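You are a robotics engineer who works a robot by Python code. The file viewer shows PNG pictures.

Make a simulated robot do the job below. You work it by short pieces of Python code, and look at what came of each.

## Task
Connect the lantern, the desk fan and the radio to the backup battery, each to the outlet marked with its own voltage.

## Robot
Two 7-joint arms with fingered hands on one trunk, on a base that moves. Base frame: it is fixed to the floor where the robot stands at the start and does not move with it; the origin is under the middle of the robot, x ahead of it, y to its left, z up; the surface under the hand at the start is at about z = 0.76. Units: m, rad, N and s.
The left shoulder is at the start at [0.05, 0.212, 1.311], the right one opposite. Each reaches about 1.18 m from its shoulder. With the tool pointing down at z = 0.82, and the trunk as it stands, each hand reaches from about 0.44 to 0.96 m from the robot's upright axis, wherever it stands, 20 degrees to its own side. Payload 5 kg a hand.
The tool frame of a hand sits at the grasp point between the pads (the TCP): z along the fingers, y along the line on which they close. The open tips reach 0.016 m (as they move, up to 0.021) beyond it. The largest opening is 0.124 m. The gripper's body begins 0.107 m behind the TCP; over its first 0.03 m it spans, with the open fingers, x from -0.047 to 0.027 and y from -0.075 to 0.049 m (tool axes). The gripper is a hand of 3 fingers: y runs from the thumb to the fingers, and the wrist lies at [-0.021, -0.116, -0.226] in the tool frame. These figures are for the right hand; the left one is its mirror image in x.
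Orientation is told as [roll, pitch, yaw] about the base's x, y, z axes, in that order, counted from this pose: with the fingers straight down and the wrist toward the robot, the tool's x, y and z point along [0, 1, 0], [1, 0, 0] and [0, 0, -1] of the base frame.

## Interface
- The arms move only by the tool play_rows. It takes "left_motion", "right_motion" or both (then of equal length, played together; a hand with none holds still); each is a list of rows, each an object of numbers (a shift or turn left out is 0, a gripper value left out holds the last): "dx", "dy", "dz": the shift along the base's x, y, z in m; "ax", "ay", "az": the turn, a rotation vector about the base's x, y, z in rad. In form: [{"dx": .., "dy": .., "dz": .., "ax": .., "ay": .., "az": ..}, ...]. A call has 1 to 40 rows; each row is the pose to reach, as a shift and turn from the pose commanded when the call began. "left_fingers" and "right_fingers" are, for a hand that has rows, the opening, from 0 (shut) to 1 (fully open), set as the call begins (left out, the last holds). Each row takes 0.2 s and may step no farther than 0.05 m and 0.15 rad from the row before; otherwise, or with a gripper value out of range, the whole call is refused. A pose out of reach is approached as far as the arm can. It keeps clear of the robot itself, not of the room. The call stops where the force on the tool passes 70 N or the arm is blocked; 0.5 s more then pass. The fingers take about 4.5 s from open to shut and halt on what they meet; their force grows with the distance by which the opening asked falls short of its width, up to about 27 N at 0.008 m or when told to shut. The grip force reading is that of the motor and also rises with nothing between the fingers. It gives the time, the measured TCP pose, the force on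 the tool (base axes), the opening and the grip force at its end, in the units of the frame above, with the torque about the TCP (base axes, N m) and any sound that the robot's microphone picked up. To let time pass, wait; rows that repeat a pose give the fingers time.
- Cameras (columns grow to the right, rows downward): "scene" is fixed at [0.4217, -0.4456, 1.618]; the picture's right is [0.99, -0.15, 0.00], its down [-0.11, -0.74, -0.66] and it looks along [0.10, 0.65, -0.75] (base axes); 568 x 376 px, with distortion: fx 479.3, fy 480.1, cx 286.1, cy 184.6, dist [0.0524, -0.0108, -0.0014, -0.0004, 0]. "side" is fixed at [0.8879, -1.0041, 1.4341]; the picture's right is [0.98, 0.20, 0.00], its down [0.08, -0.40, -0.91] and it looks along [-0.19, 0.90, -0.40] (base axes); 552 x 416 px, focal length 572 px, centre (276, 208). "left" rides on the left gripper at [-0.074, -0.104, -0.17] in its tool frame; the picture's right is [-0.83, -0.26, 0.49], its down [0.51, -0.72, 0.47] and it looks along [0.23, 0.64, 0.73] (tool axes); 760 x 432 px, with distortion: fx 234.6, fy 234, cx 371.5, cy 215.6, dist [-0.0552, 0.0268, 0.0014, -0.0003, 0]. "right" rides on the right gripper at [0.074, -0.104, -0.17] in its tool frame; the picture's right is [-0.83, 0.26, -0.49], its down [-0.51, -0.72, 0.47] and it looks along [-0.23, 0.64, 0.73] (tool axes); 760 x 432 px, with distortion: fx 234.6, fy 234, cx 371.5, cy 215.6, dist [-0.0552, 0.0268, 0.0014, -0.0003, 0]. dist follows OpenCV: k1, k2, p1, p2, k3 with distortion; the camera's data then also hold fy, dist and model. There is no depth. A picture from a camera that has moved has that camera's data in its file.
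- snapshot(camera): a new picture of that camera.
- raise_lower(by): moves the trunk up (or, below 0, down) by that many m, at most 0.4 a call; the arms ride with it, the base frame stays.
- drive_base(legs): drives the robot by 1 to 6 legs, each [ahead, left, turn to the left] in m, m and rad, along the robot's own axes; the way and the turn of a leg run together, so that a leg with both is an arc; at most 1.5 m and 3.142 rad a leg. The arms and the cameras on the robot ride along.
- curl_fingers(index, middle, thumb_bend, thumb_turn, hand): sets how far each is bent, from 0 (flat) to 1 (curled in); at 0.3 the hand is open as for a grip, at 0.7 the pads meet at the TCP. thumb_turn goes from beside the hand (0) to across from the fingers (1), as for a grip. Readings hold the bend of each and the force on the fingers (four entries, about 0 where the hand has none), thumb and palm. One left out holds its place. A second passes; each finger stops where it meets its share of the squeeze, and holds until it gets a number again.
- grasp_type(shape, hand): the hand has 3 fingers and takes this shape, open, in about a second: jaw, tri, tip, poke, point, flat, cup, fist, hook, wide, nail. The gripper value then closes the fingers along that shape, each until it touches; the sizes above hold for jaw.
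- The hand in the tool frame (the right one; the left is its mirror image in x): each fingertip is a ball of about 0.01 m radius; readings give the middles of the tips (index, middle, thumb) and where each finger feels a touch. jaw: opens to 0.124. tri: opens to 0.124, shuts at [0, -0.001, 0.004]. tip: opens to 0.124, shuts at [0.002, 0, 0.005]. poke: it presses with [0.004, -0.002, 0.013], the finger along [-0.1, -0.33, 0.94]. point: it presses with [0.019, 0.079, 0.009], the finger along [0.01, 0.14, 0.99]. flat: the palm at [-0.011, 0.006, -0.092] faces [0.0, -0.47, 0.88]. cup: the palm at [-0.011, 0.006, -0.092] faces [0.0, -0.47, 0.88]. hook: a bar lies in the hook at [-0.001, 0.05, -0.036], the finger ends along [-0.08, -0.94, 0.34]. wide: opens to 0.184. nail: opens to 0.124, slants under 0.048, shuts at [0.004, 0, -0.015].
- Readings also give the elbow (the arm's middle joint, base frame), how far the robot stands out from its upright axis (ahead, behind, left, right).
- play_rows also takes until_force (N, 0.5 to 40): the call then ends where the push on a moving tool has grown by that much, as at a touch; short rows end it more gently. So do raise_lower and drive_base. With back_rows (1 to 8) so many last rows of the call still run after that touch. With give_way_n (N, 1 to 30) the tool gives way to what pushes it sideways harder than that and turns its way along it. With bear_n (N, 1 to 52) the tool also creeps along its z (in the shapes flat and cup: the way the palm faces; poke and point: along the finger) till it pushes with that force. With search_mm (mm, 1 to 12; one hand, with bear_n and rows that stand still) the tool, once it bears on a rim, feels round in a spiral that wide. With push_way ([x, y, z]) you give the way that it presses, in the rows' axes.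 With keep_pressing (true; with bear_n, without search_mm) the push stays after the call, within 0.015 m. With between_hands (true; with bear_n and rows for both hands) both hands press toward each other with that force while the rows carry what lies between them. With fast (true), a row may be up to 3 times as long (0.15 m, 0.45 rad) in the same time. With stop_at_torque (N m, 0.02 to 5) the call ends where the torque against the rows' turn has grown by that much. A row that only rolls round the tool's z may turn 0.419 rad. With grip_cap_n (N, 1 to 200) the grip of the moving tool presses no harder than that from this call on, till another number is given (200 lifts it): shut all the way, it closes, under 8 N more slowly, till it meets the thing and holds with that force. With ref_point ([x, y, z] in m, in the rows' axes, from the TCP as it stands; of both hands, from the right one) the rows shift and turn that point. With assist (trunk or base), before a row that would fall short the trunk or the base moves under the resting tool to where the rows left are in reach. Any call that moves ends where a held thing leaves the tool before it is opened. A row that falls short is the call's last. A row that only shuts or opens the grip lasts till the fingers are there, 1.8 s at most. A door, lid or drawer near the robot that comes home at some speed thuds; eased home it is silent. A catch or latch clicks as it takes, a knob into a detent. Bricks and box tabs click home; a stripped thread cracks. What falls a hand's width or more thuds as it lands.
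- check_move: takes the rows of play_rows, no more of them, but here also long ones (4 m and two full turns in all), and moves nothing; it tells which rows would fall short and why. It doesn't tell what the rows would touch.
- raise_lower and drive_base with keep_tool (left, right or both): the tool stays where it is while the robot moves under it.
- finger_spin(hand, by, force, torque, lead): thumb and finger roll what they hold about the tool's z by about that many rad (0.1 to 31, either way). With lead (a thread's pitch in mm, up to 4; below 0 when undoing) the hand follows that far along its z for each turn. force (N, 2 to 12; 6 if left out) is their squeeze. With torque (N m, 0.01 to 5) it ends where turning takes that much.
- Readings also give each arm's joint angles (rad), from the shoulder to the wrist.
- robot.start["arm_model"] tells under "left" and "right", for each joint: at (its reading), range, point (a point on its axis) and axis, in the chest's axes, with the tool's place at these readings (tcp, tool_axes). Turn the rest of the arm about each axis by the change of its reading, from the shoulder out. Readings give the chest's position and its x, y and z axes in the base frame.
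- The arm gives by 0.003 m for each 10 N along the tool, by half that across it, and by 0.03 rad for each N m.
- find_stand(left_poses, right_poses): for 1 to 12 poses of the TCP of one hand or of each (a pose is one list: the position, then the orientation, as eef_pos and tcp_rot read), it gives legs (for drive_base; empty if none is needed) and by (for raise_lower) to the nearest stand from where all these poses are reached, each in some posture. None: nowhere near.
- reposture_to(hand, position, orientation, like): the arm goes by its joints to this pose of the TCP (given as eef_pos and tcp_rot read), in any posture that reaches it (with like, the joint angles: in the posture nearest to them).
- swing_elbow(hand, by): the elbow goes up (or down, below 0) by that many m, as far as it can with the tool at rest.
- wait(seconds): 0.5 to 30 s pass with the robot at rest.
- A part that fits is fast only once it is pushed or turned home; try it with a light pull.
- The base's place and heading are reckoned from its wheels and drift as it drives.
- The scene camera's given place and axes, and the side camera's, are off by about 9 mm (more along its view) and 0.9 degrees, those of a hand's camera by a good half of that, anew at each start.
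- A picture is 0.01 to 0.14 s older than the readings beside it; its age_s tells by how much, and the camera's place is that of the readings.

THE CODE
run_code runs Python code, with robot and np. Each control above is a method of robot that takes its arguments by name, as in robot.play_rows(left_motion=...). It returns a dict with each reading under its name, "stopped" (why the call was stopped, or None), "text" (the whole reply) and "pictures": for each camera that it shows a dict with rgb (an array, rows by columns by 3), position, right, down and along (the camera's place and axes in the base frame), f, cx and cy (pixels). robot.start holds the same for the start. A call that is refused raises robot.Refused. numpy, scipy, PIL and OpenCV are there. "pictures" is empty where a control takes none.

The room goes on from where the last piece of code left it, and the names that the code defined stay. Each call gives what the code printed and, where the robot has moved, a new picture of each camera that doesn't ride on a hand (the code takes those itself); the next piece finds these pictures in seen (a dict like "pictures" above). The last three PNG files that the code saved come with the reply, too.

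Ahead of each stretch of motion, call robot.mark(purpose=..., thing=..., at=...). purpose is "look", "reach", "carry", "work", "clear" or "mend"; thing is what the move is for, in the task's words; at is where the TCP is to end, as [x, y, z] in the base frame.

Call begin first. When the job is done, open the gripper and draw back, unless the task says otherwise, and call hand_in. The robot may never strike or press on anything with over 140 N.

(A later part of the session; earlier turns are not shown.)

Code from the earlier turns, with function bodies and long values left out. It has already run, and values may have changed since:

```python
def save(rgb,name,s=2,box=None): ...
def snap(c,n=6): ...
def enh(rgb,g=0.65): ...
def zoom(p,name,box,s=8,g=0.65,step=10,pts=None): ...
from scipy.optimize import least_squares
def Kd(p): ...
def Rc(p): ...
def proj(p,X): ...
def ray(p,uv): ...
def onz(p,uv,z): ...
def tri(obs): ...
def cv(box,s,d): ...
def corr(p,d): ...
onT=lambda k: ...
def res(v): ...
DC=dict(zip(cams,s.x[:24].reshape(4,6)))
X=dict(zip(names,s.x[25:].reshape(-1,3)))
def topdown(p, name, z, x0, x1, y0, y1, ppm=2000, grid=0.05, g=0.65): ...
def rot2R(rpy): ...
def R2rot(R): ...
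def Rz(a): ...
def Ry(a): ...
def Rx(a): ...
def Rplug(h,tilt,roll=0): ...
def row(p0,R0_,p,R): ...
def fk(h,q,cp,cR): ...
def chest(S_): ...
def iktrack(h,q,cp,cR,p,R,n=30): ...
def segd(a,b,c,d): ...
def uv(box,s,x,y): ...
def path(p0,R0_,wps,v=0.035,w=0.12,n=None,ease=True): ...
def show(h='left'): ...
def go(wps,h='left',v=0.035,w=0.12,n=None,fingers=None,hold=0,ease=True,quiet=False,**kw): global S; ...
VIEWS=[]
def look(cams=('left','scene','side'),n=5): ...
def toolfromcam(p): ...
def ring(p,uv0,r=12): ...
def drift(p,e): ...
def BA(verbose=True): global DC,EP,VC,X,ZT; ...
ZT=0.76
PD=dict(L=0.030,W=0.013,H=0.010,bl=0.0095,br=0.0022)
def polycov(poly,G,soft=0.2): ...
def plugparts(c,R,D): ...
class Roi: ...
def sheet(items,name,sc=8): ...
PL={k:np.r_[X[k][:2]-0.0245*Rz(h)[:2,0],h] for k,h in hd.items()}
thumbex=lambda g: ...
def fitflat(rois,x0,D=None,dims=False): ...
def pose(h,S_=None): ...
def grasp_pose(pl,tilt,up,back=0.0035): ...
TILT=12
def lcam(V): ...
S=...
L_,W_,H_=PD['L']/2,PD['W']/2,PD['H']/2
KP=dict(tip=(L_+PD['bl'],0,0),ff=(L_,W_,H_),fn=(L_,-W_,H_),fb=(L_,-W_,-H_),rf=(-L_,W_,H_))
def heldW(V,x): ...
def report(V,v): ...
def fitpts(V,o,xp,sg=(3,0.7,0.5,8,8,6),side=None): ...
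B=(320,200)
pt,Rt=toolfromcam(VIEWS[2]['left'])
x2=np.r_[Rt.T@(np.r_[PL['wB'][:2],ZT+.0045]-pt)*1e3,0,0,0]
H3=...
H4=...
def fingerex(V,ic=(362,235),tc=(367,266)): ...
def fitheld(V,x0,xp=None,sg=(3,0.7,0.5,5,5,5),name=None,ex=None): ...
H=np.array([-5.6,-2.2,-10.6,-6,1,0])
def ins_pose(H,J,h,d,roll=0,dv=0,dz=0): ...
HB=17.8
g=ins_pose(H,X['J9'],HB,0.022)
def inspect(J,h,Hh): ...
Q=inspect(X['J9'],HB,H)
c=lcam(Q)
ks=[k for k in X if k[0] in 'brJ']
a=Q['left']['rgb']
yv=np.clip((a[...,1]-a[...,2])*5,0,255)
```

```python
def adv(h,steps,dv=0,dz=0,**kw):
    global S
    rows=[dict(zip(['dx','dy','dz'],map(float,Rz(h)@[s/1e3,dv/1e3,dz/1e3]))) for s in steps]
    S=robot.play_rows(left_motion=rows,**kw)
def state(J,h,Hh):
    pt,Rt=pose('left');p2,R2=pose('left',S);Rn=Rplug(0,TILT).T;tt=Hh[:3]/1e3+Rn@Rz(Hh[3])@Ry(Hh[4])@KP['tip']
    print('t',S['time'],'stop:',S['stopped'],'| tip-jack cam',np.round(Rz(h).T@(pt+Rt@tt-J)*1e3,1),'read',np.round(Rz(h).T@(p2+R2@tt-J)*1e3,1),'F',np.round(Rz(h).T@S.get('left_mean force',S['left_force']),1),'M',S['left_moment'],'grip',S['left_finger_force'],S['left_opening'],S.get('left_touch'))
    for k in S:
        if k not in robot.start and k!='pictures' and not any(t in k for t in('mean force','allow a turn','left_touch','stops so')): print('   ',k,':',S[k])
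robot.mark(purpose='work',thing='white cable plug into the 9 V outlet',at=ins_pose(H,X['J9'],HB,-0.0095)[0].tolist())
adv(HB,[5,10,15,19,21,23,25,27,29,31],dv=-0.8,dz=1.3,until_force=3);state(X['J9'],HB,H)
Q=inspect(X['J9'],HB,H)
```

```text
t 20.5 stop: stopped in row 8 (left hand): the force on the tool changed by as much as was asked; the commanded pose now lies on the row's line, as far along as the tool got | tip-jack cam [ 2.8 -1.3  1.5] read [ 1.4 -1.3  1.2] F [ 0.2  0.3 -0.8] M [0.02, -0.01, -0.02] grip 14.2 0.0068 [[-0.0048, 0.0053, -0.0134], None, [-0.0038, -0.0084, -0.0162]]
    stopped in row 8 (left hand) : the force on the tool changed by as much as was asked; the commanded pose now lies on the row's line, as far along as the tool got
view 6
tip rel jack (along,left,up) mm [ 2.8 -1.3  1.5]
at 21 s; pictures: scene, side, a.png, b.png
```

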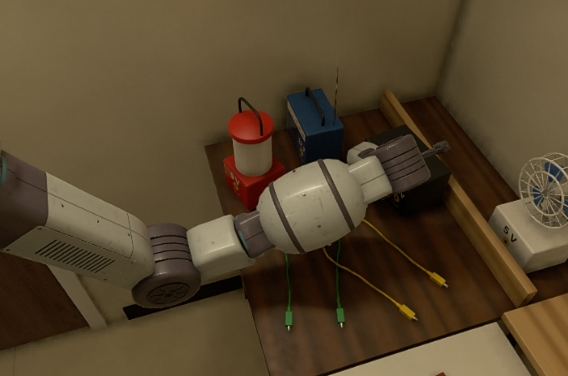

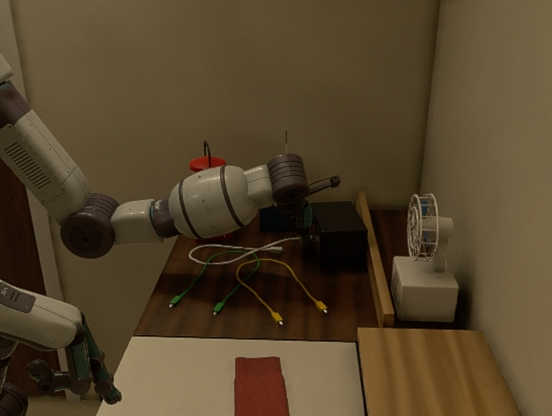

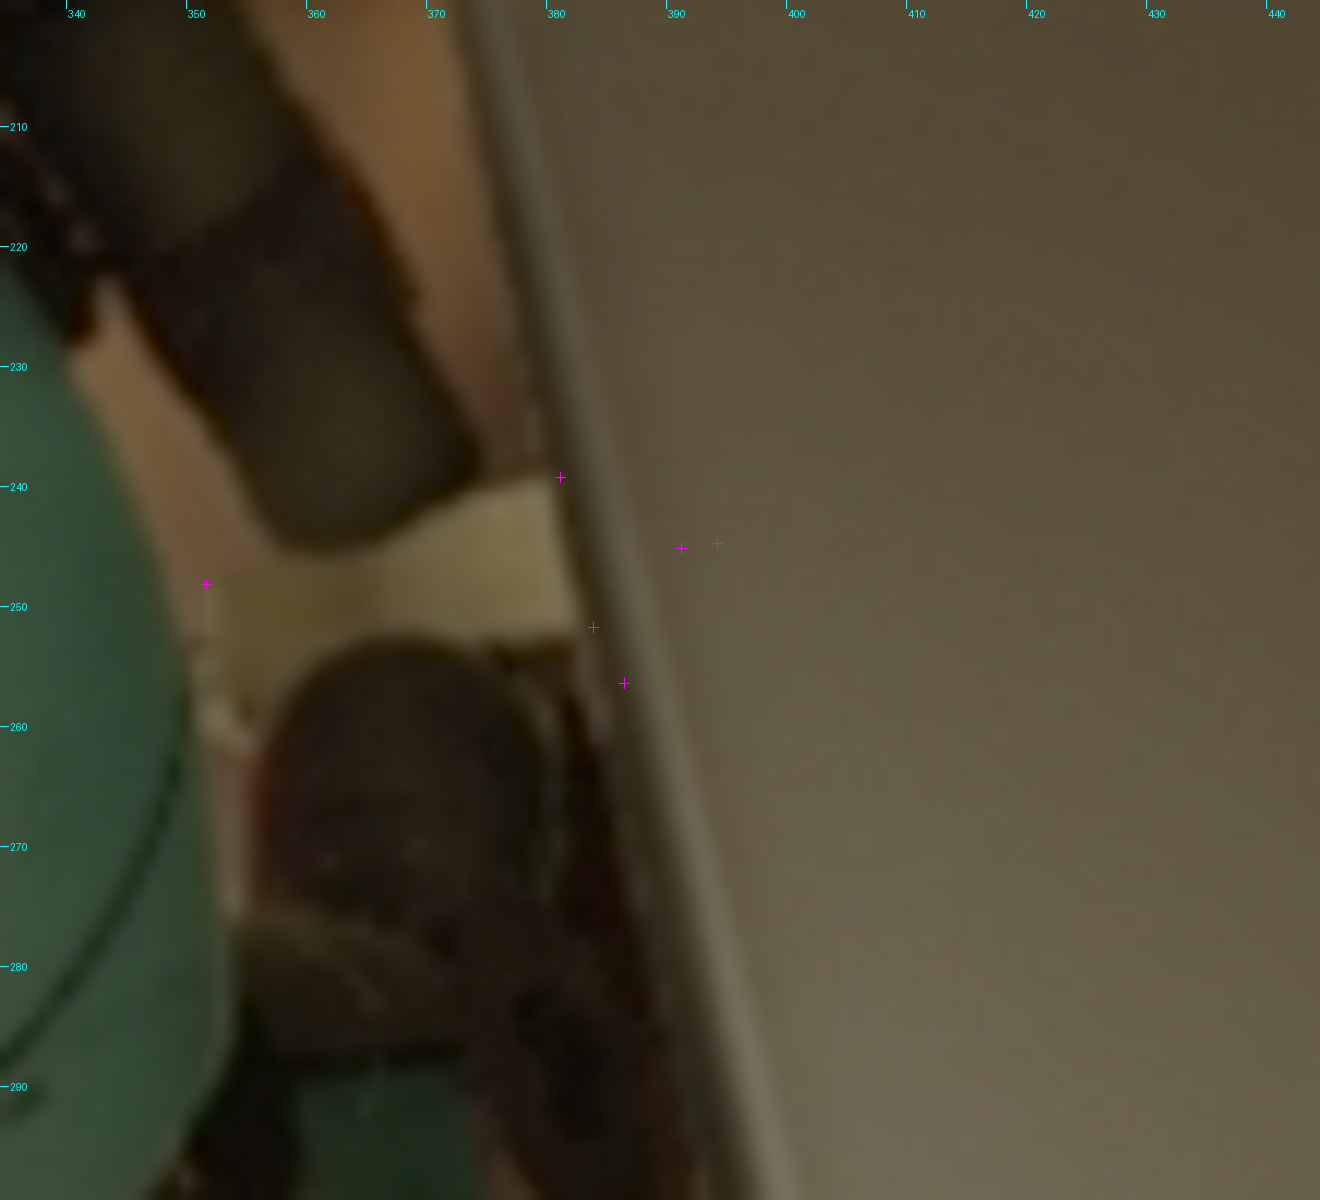

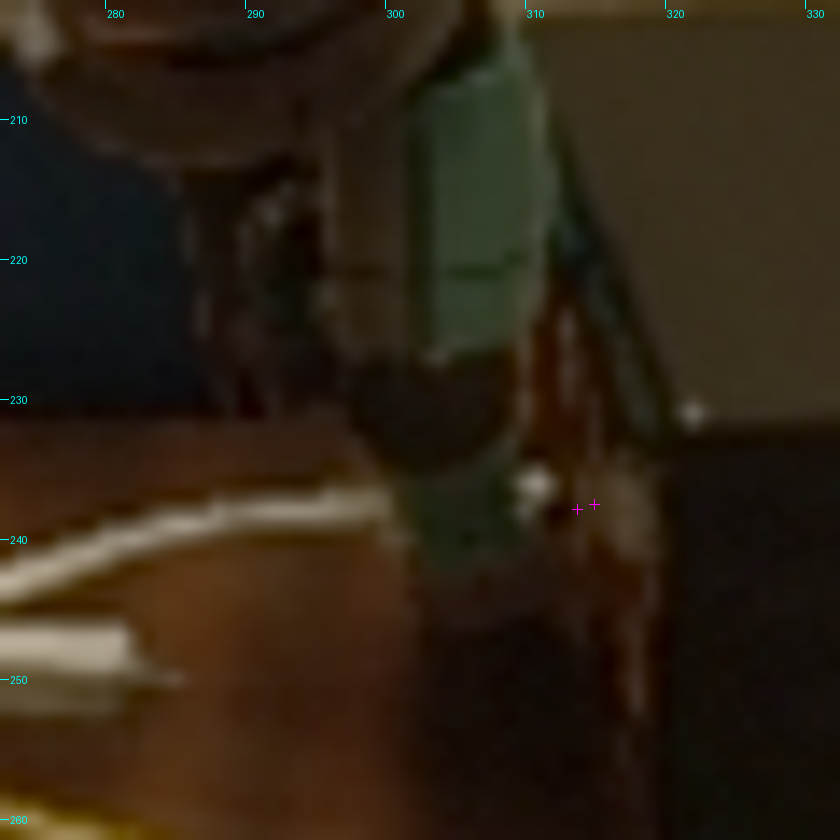

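```python
adv(HB,[0.5,1,1.5,1.5,1.5,1.5],dv=1.2,dz=-1.0,bear_n=6,push_way=Rz(HB)[:,0].tolist());state(X['J9'],HB,H)
Q=inspect(X['J9'],HB,H)
```

```text
t 21.9 stop: None | tip-jack cam [4.1 0.5 1.2] read [ 2.8 -1.3  2.1] F [-4.9 -1.2  0.6] M [-0.02, -0.09, -0.01] grip 19.7 0.007 [[-0.0044, 0.0046, -0.013], None, [-0.0036, -0.0081, -0.0145]]
view 7
tip rel jack (along,left,up) mm [3.8 0.9 0.9]
at 22 s; pictures: scene, side, a.png, b.png
```

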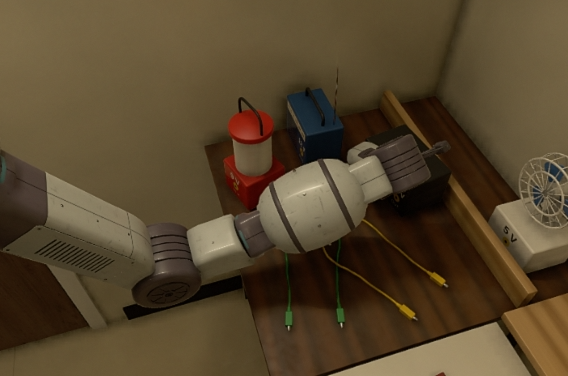

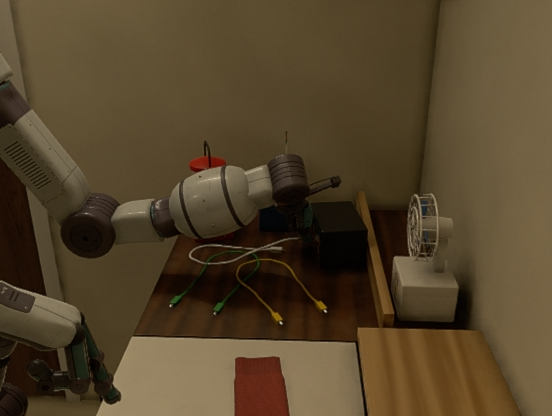

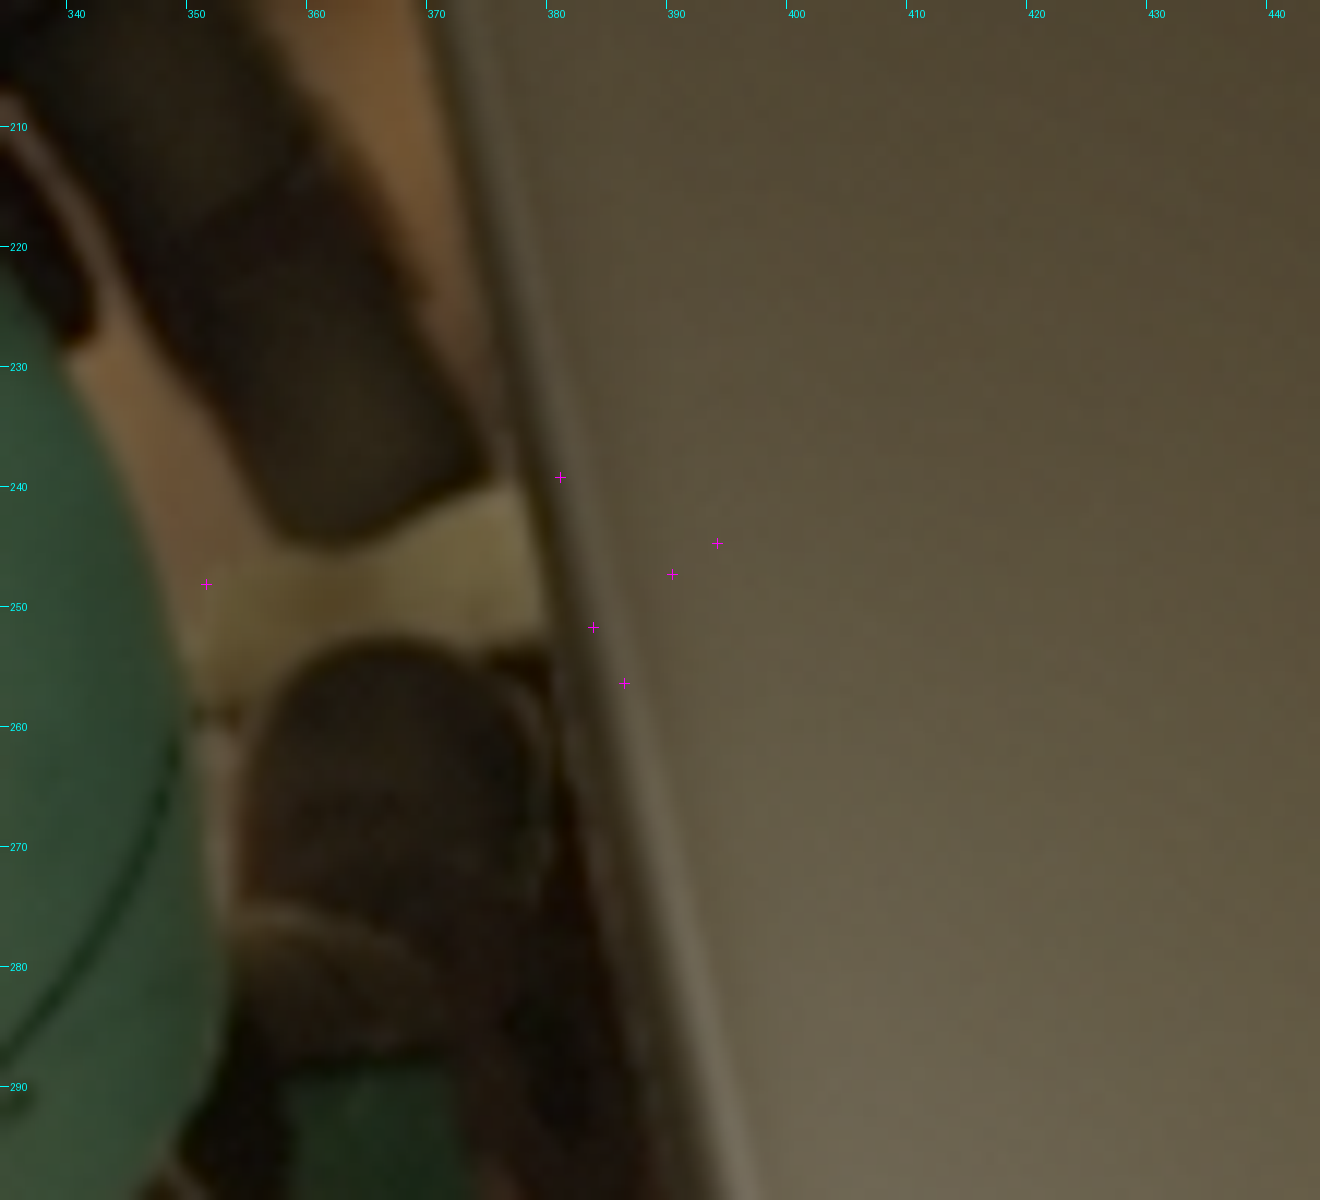

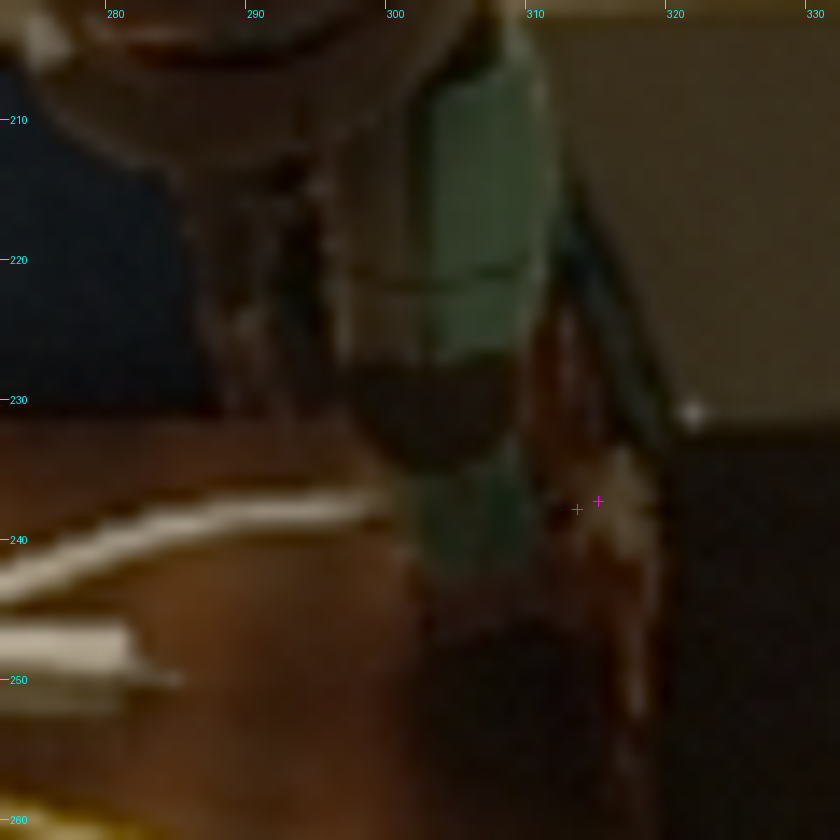

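```python
S=robot.play_rows(left_motion=[{}]*3,bear_n=10,search_mm=3,push_way=Rz(HB)[:,0].tolist());state(X['J9'],HB,H)
Q=inspect(X['J9'],HB,H)
```

```text
t 33.0 stop: stopped in row 3 (left hand): it sank and bears again, or is held from two sides; the commanded pose is now the measured one | tip-jack cam [ 8.3 -0.2  0.6] read [ 7.  -2.   2.1] F [-5.2 -1.6  0.4] M [0.01, 0.01, 0.0] grip 20.3 0.0063 [[-0.0057, 0.0051, -0.0132], None, [-0.005, -0.008, -0.015]]
    the left tool went since the first touch : [0.0045, 0.0005, 0.0002]
    heard : snap
    stopped in row 3 (left hand) : it sank and bears again, or is held from two sides; the commanded pose is now the measured one
view 8
tip rel jack (along,left,up) mm [ 8.3 -0.2  0.6]
at 33 s; pictures: scene, side, a.png, b.png
```

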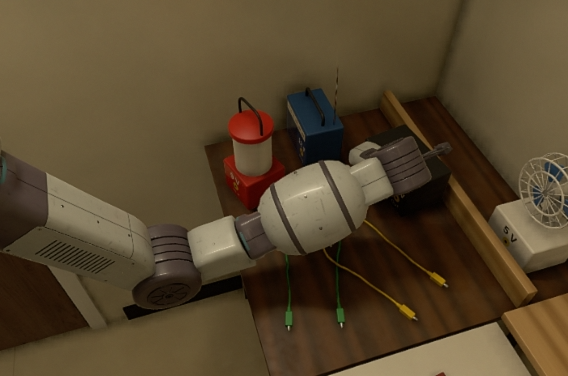

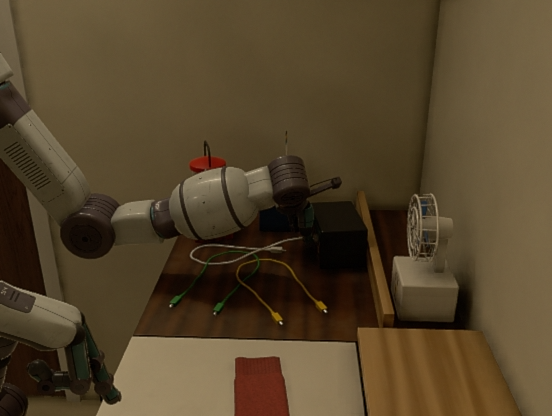

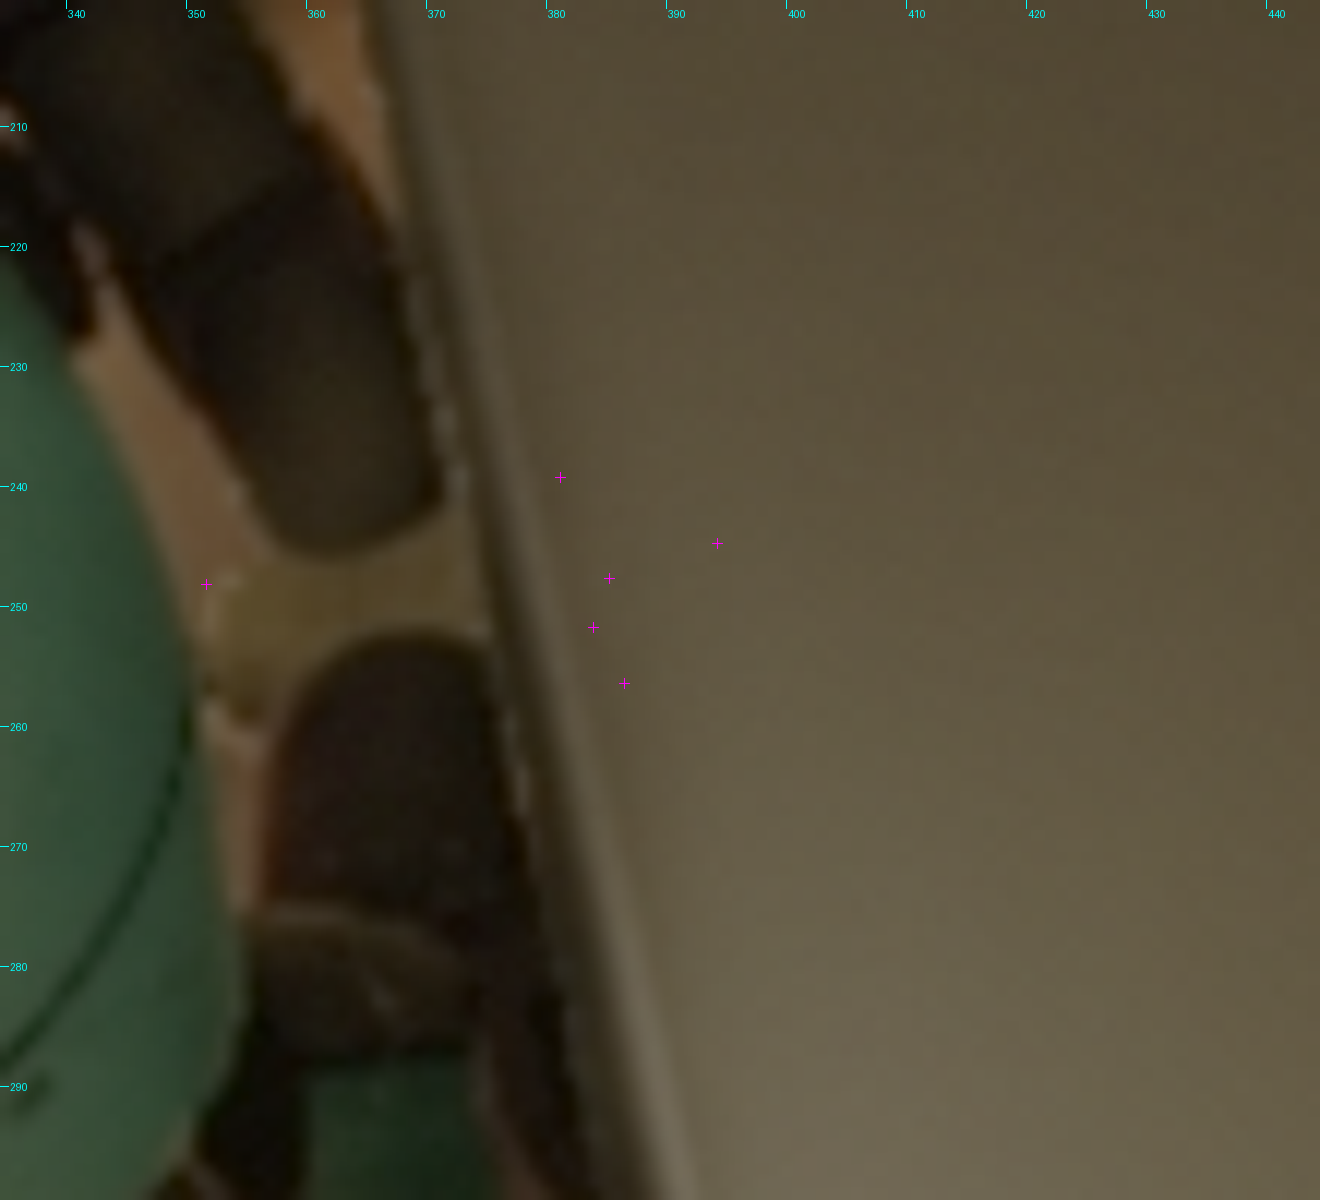

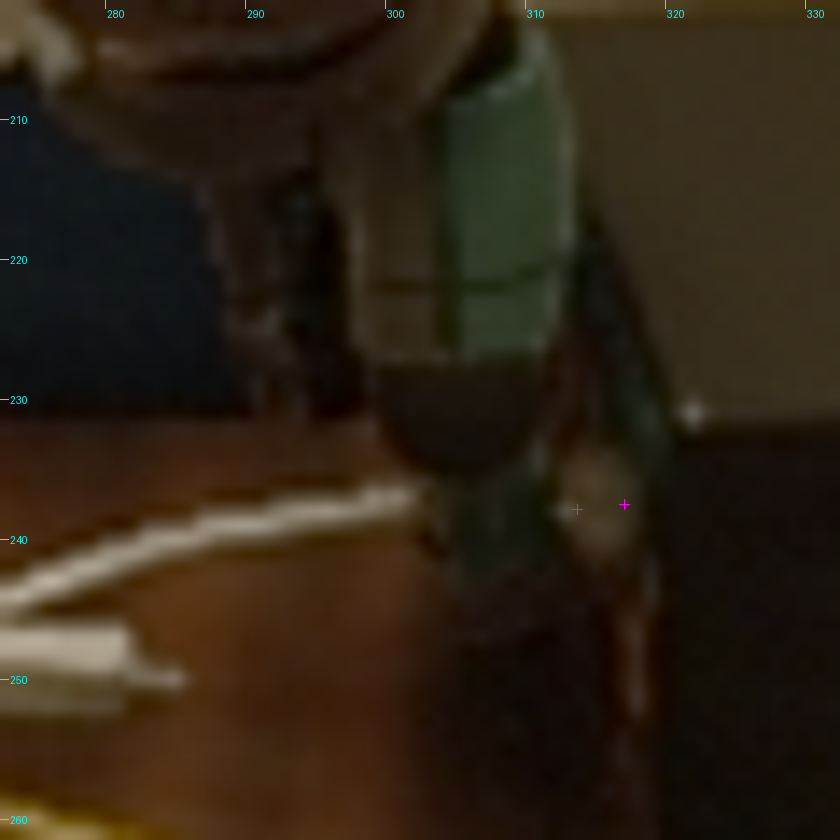

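```python
adv(HB,[-0.6,-1.2,-1.2,-1.2]);state(X['J9'],HB,H)
```

```text
t 34.3 stop: None | tip-jack cam [ 7.9 -0.3  0.4] read [ 6.6 -2.   1.8] F [ 1.3 -1.5 -0. ] M [0.02, 0.03, -0.02] grip 15.3 0.0069 [[-0.005, 0.0044, -0.0143], None, [-0.0049, -0.0087, -0.0157]]
at 34 s; pictures: scene, side
```

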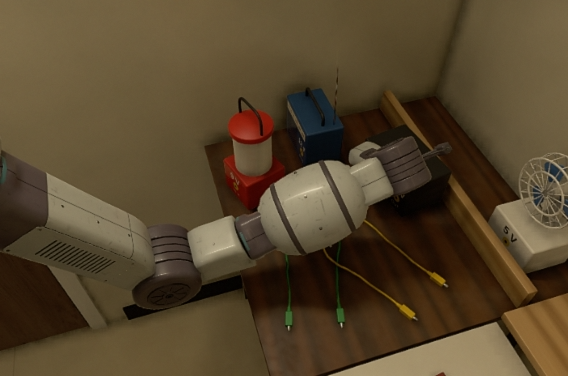

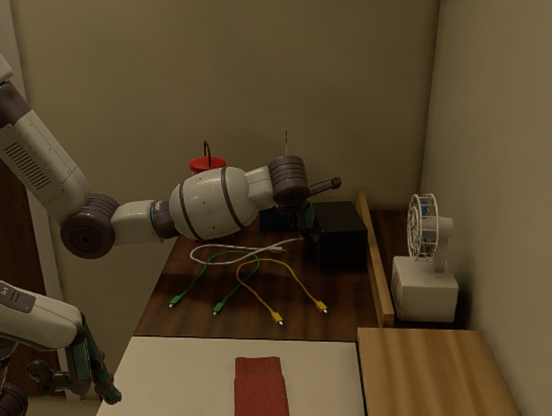

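```python
def release(h,wps,v=0.025,w=0.1,op=0.026):
    global S
    p0,R0_=pose('left')
    rows=[{},{},{}]+path(p0,R0_,[(p0+Rz(h)@[-0.004,0,0.02],R0_)]+wps,v,w)
    S=robot.play_rows(left_motion=rows,left_fingers=op/0.124);show()
g=grasp_pose(PL['wA'],TILT,0.065)
robot.mark(purpose='clear',thing='white cable plug in the 9 V outlet',at=g[0].tolist())
release(HB,[g])
Q=look()
zoom(Q['left'],'a.png',(200,100,560,400),4.5,step=20)
zoom(Q['side'],'b.png',(170,200,340,290),9)
```

```text
t 37.4 stop None pos [0.6345 0.2216 0.818 ] rot [-0.212 -0.001  1.769] F [0.7, -0.2, -0.6] M [0.0, 0.02, -0.05] open 0.0266 grip 0.1 [0.0, 0.0, 0.0, 0.1, 0.0, 0.1]
   tips [[-0.0038, 0.0224, -0.0137], [0.0114, -0.0042, -0.0563], [-0.0031, -0.025, -0.0158]] q [ 0.564  0.176  0.143  1.822 -0.536 -1.845  1.471] elbow [0.1882 0.0474 0.8579]
    left joints allow a turn about the tool's z of : [5.411, -2.618]
    stops so far : 1
view 9
at 37 s; pictures: scene, side, a.png, b.png
```

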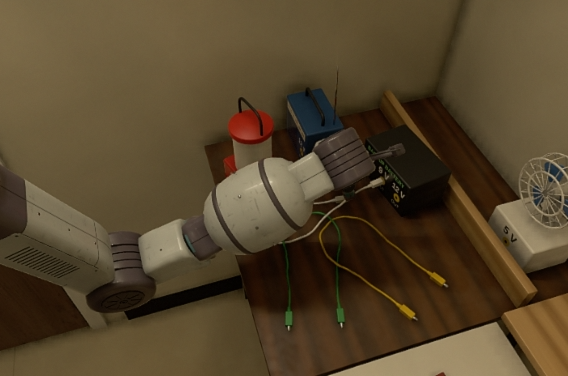

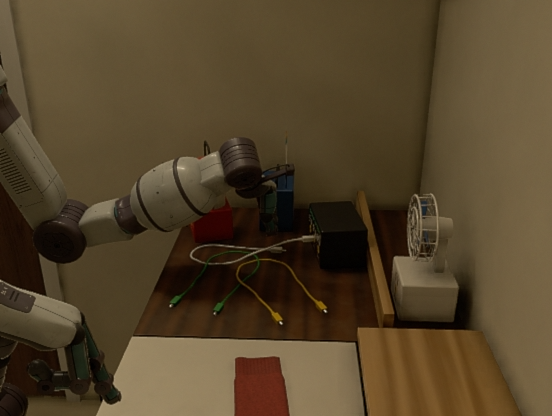

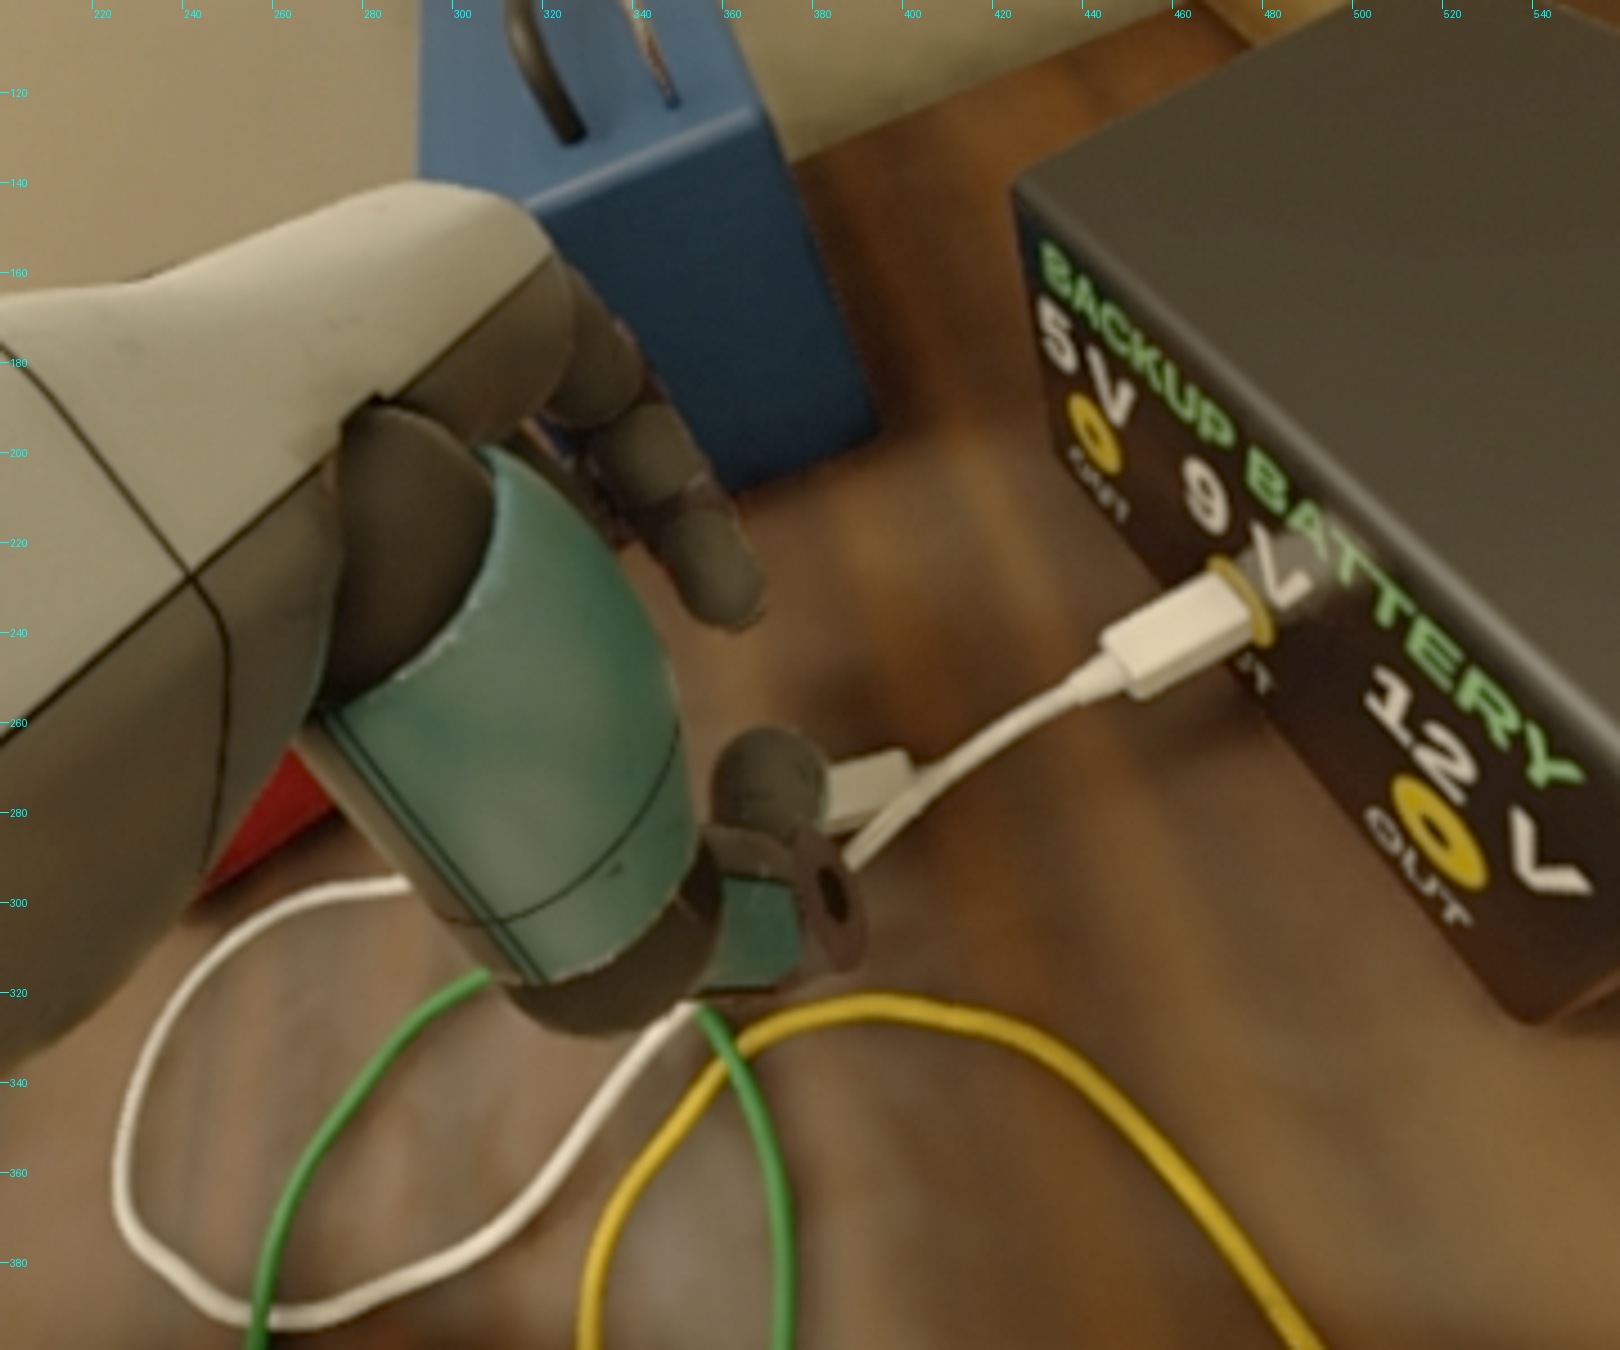

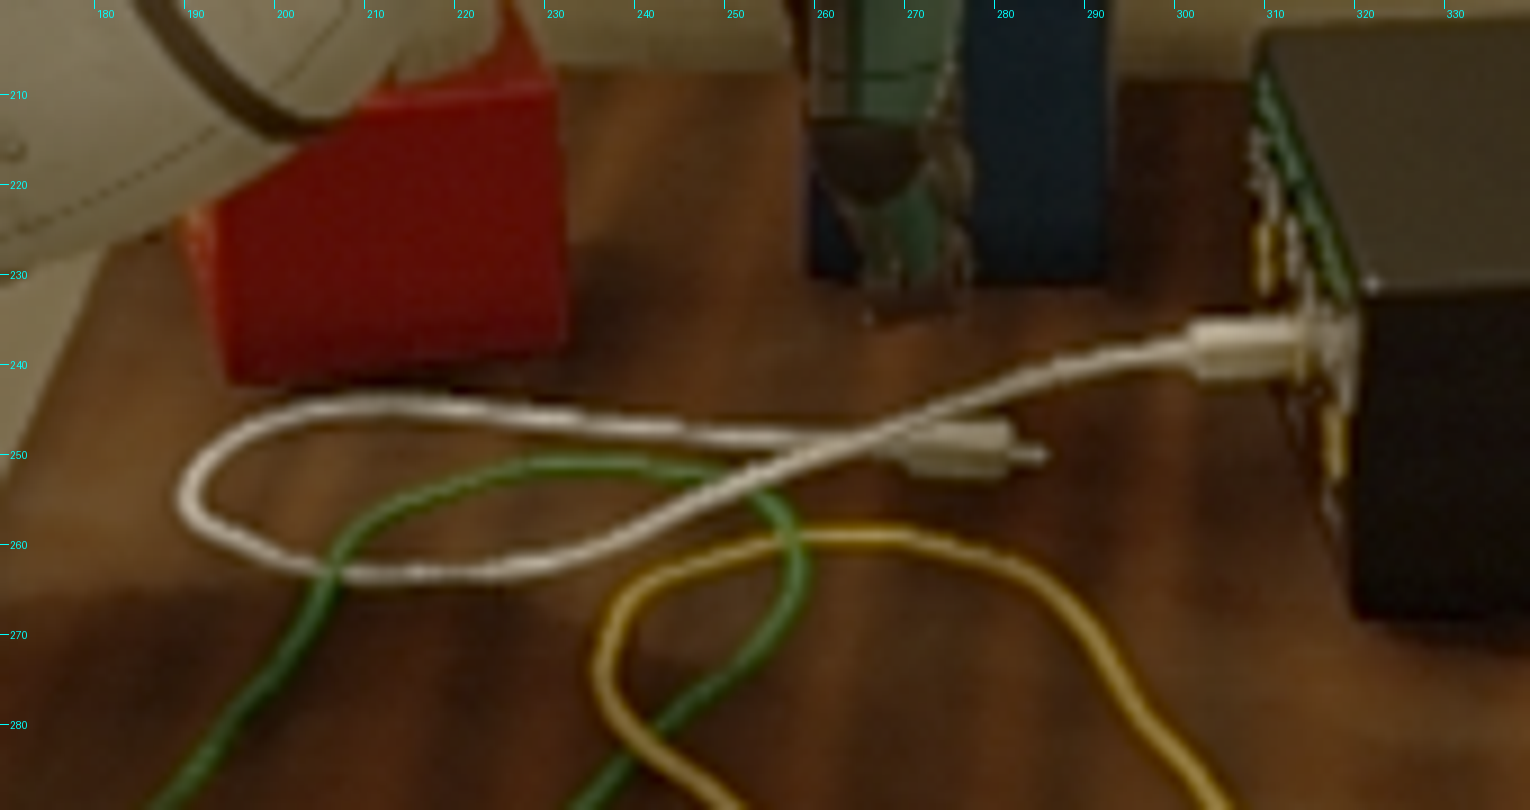

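```python
def fcam(V,c): return corr(V[c],DC[c])
c=lcam(Q);B=(200,100)
o=cv(B,4.5,dict(ff=(1208,571),fn=(1254,611),rf=(1100,637),J5=(1094,433),J12=(1439,832)))
for k in('J5','J12'): print(k,proj(c,X[k])[0]-ring(Q['left'],o[k],16))
def f(x):
    R=Rz(HB)@Rx(x[3]);cc=X['J9']+Rz(HB)@(x[:3]/1e3-[L_,0,0])
    return np.concatenate([proj(c,cc+R@KP[k])[0]-o[k] for k in('ff','fn','rf')]+[x[2:3]])
print('seated gap etc',least_squares(f,np.zeros(4)).x)
print('wA ff',onz(c,uv(B,4.5,905,749),ZT+0.009),np.r_[PL['wA'][:2],ZT+.0045]+Rz(PL['wA'][2])@KP['ff'])
print('wA tip',onz(fcam(Q,'side'),uv((170,200),9,1047,454),ZT+0.0045),np.r_[PL['wA'][:2],ZT+.0045]+Rz(PL['wA'][2])@KP['tip'])
def curve3d(c1,u1,c2,u2):
    u2=np.array(u2);d2=np.vstack([np.linspace(a,b,40) for a,b in zip(u2[:-1],u2[1:])])
    for u in u1:
        zs=np.arange(ZT,ZT+0.08,0.0005);d=ray(c1,u);P_=c1['position']+d*((zs-c1['position'][2])/d[2])[:,None]
        e=np.linalg.norm(proj(c2,P_)[:,None]-d2[None],axis=2).min(1);i=e.argmin();print(P_[i],round(e[i],2))
curve3d(c,[uv(B,4.5,*a) for a in[(1075,688),(990,738),(920,792),(848,860),(690,1008),(600,1105)]],fcam(Q,'side'),[uv((170,200),9,*a) for a in[(1190,349),(1100,357),(1020,378),(900,424),(760,472),(640,530),(560,563)]])
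pts=[np.r_[PL['wA'][:2],ZT+.0045]+Rz(PL['wA'][2])@v for v in KP.values()]
zoom(Q['scene'],'a.png',(310,165,400,235),14,pts=proj(fcam(Q,'scene'),pts))
zoom(Q['left'],'b.png',(350,245,440,315),12,pts=proj(c,pts))
```

```text
J5 [-1.3638  0.0982]
J12 [-2.1605 -0.4446]
seated gap etc [ -0.6582  -0.9649  -0.0228 -10.8288]
wA ff [0.6567 0.2296 0.769 ] [0.6529 0.2314 0.769 ]
wA tip [0.666  0.2236 0.7645] [0.6634 0.227  0.7645]
[0.6978 0.2206 0.801 ] 0.14
[0.6788 0.2141 0.7995] 0.01
[0.6623 0.2068 0.7965] 0.1
[0.6445 0.1971 0.7915] 0.11
[0.6047 0.1753 0.781 ] 0.13
[0.5806 0.1602 0.773 ] 0.06
at 37 s; pictures: a.png, b.png
```

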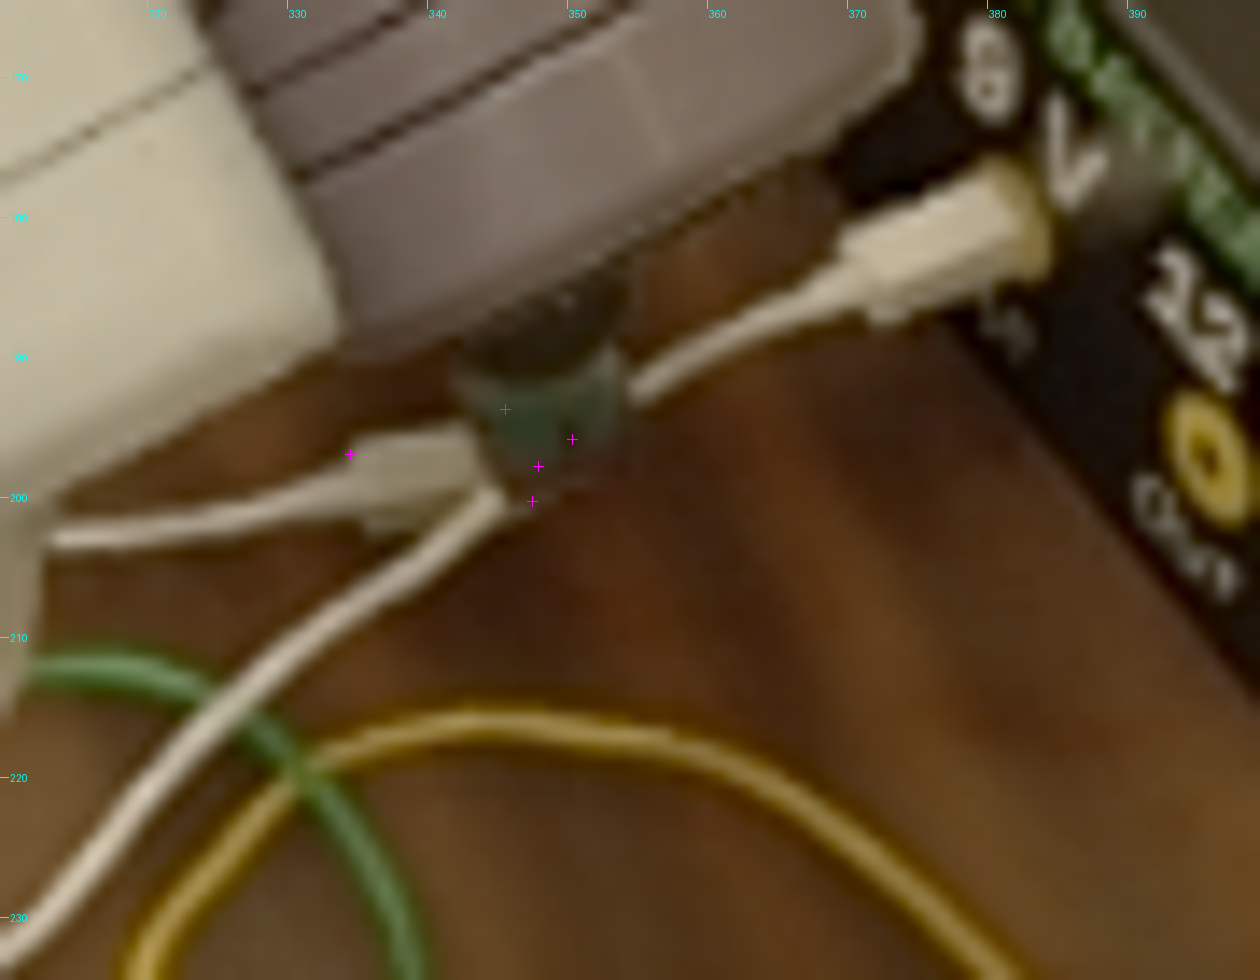

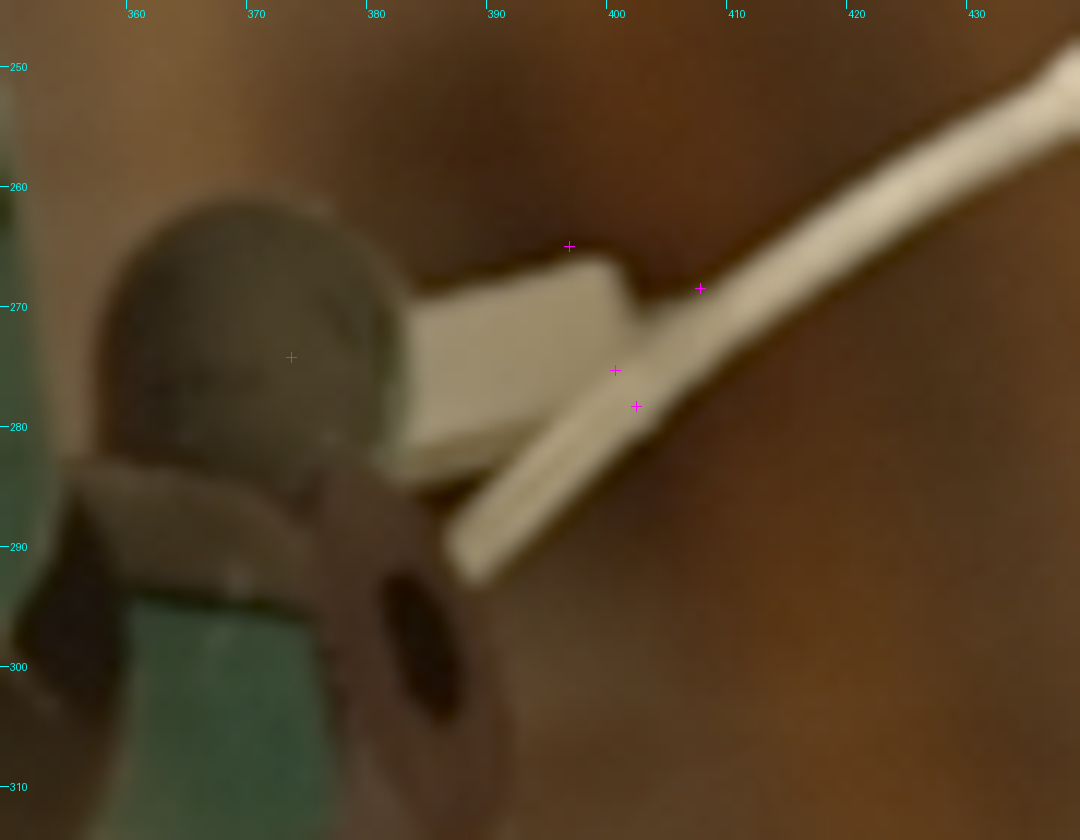

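```python
B=(350,245);p1=onz(c,uv(B,12,610,252),ZT+.009);p2=onz(c,uv(B,12,415,298),ZT+.009);hh=np.degrees(np.arctan2(*(p1-p2)[1::-1]));print(hh,p1-Rz(hh)@KP['ff'])
PL['wA']=np.array([0.6422,0.2225,3.5])
g=grasp_pose(PL['wA']+[0,0,5],TILT,0.003,back=0.003)
robot.mark(purpose='reach',thing='white cable plug for the lantern',at=g[0].tolist())
go([(g[0]+[-0.001,0.008,0.03],g[1]),(g[0]+[0,0.001,0.01],g[1]),g],v=0.013,fingers=0.023/0.124)
print(g[0],pose('left')[0])
Q=look(('left','side'))
pts=[np.r_[PL['wA'][:2],ZT+.0045]+Rz(PL['wA'][2])@v for v in KP.values()]
zoom(Q['left'],'a.png',(320,200,430,310),9,pts=proj(lcam(Q),pts))
```

```text
2.1818556157552127 [0.6429 0.2233 0.7645]
t 39.2 stop None pos [0.6378 0.2218 0.7592] rot [-0.21  -0.002  1.714] F [0.9, 0.5, 0.7] M [-0.02, -0.03, 0.02] open 0.0229 grip 0.0 [0.1, 0.1, 0.0, 0.0, 0.0, 0.0]
   tips [[-0.0049, 0.0208, -0.0143], [0.0131, -0.0039, -0.0576], [-0.0035, -0.0222, -0.0174]] q [ 0.517  0.173  0.136  1.744 -0.508 -1.714  1.506] elbow [0.1656 0.05   0.8513]
    left joints allow a turn about the tool's z of : [2.269, -2.618]
    stops so far : 1
[0.6387 0.222  0.757 ] [0.6379 0.2202 0.7587]
view 10
at 39 s; pictures: scene, side, a.png
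```

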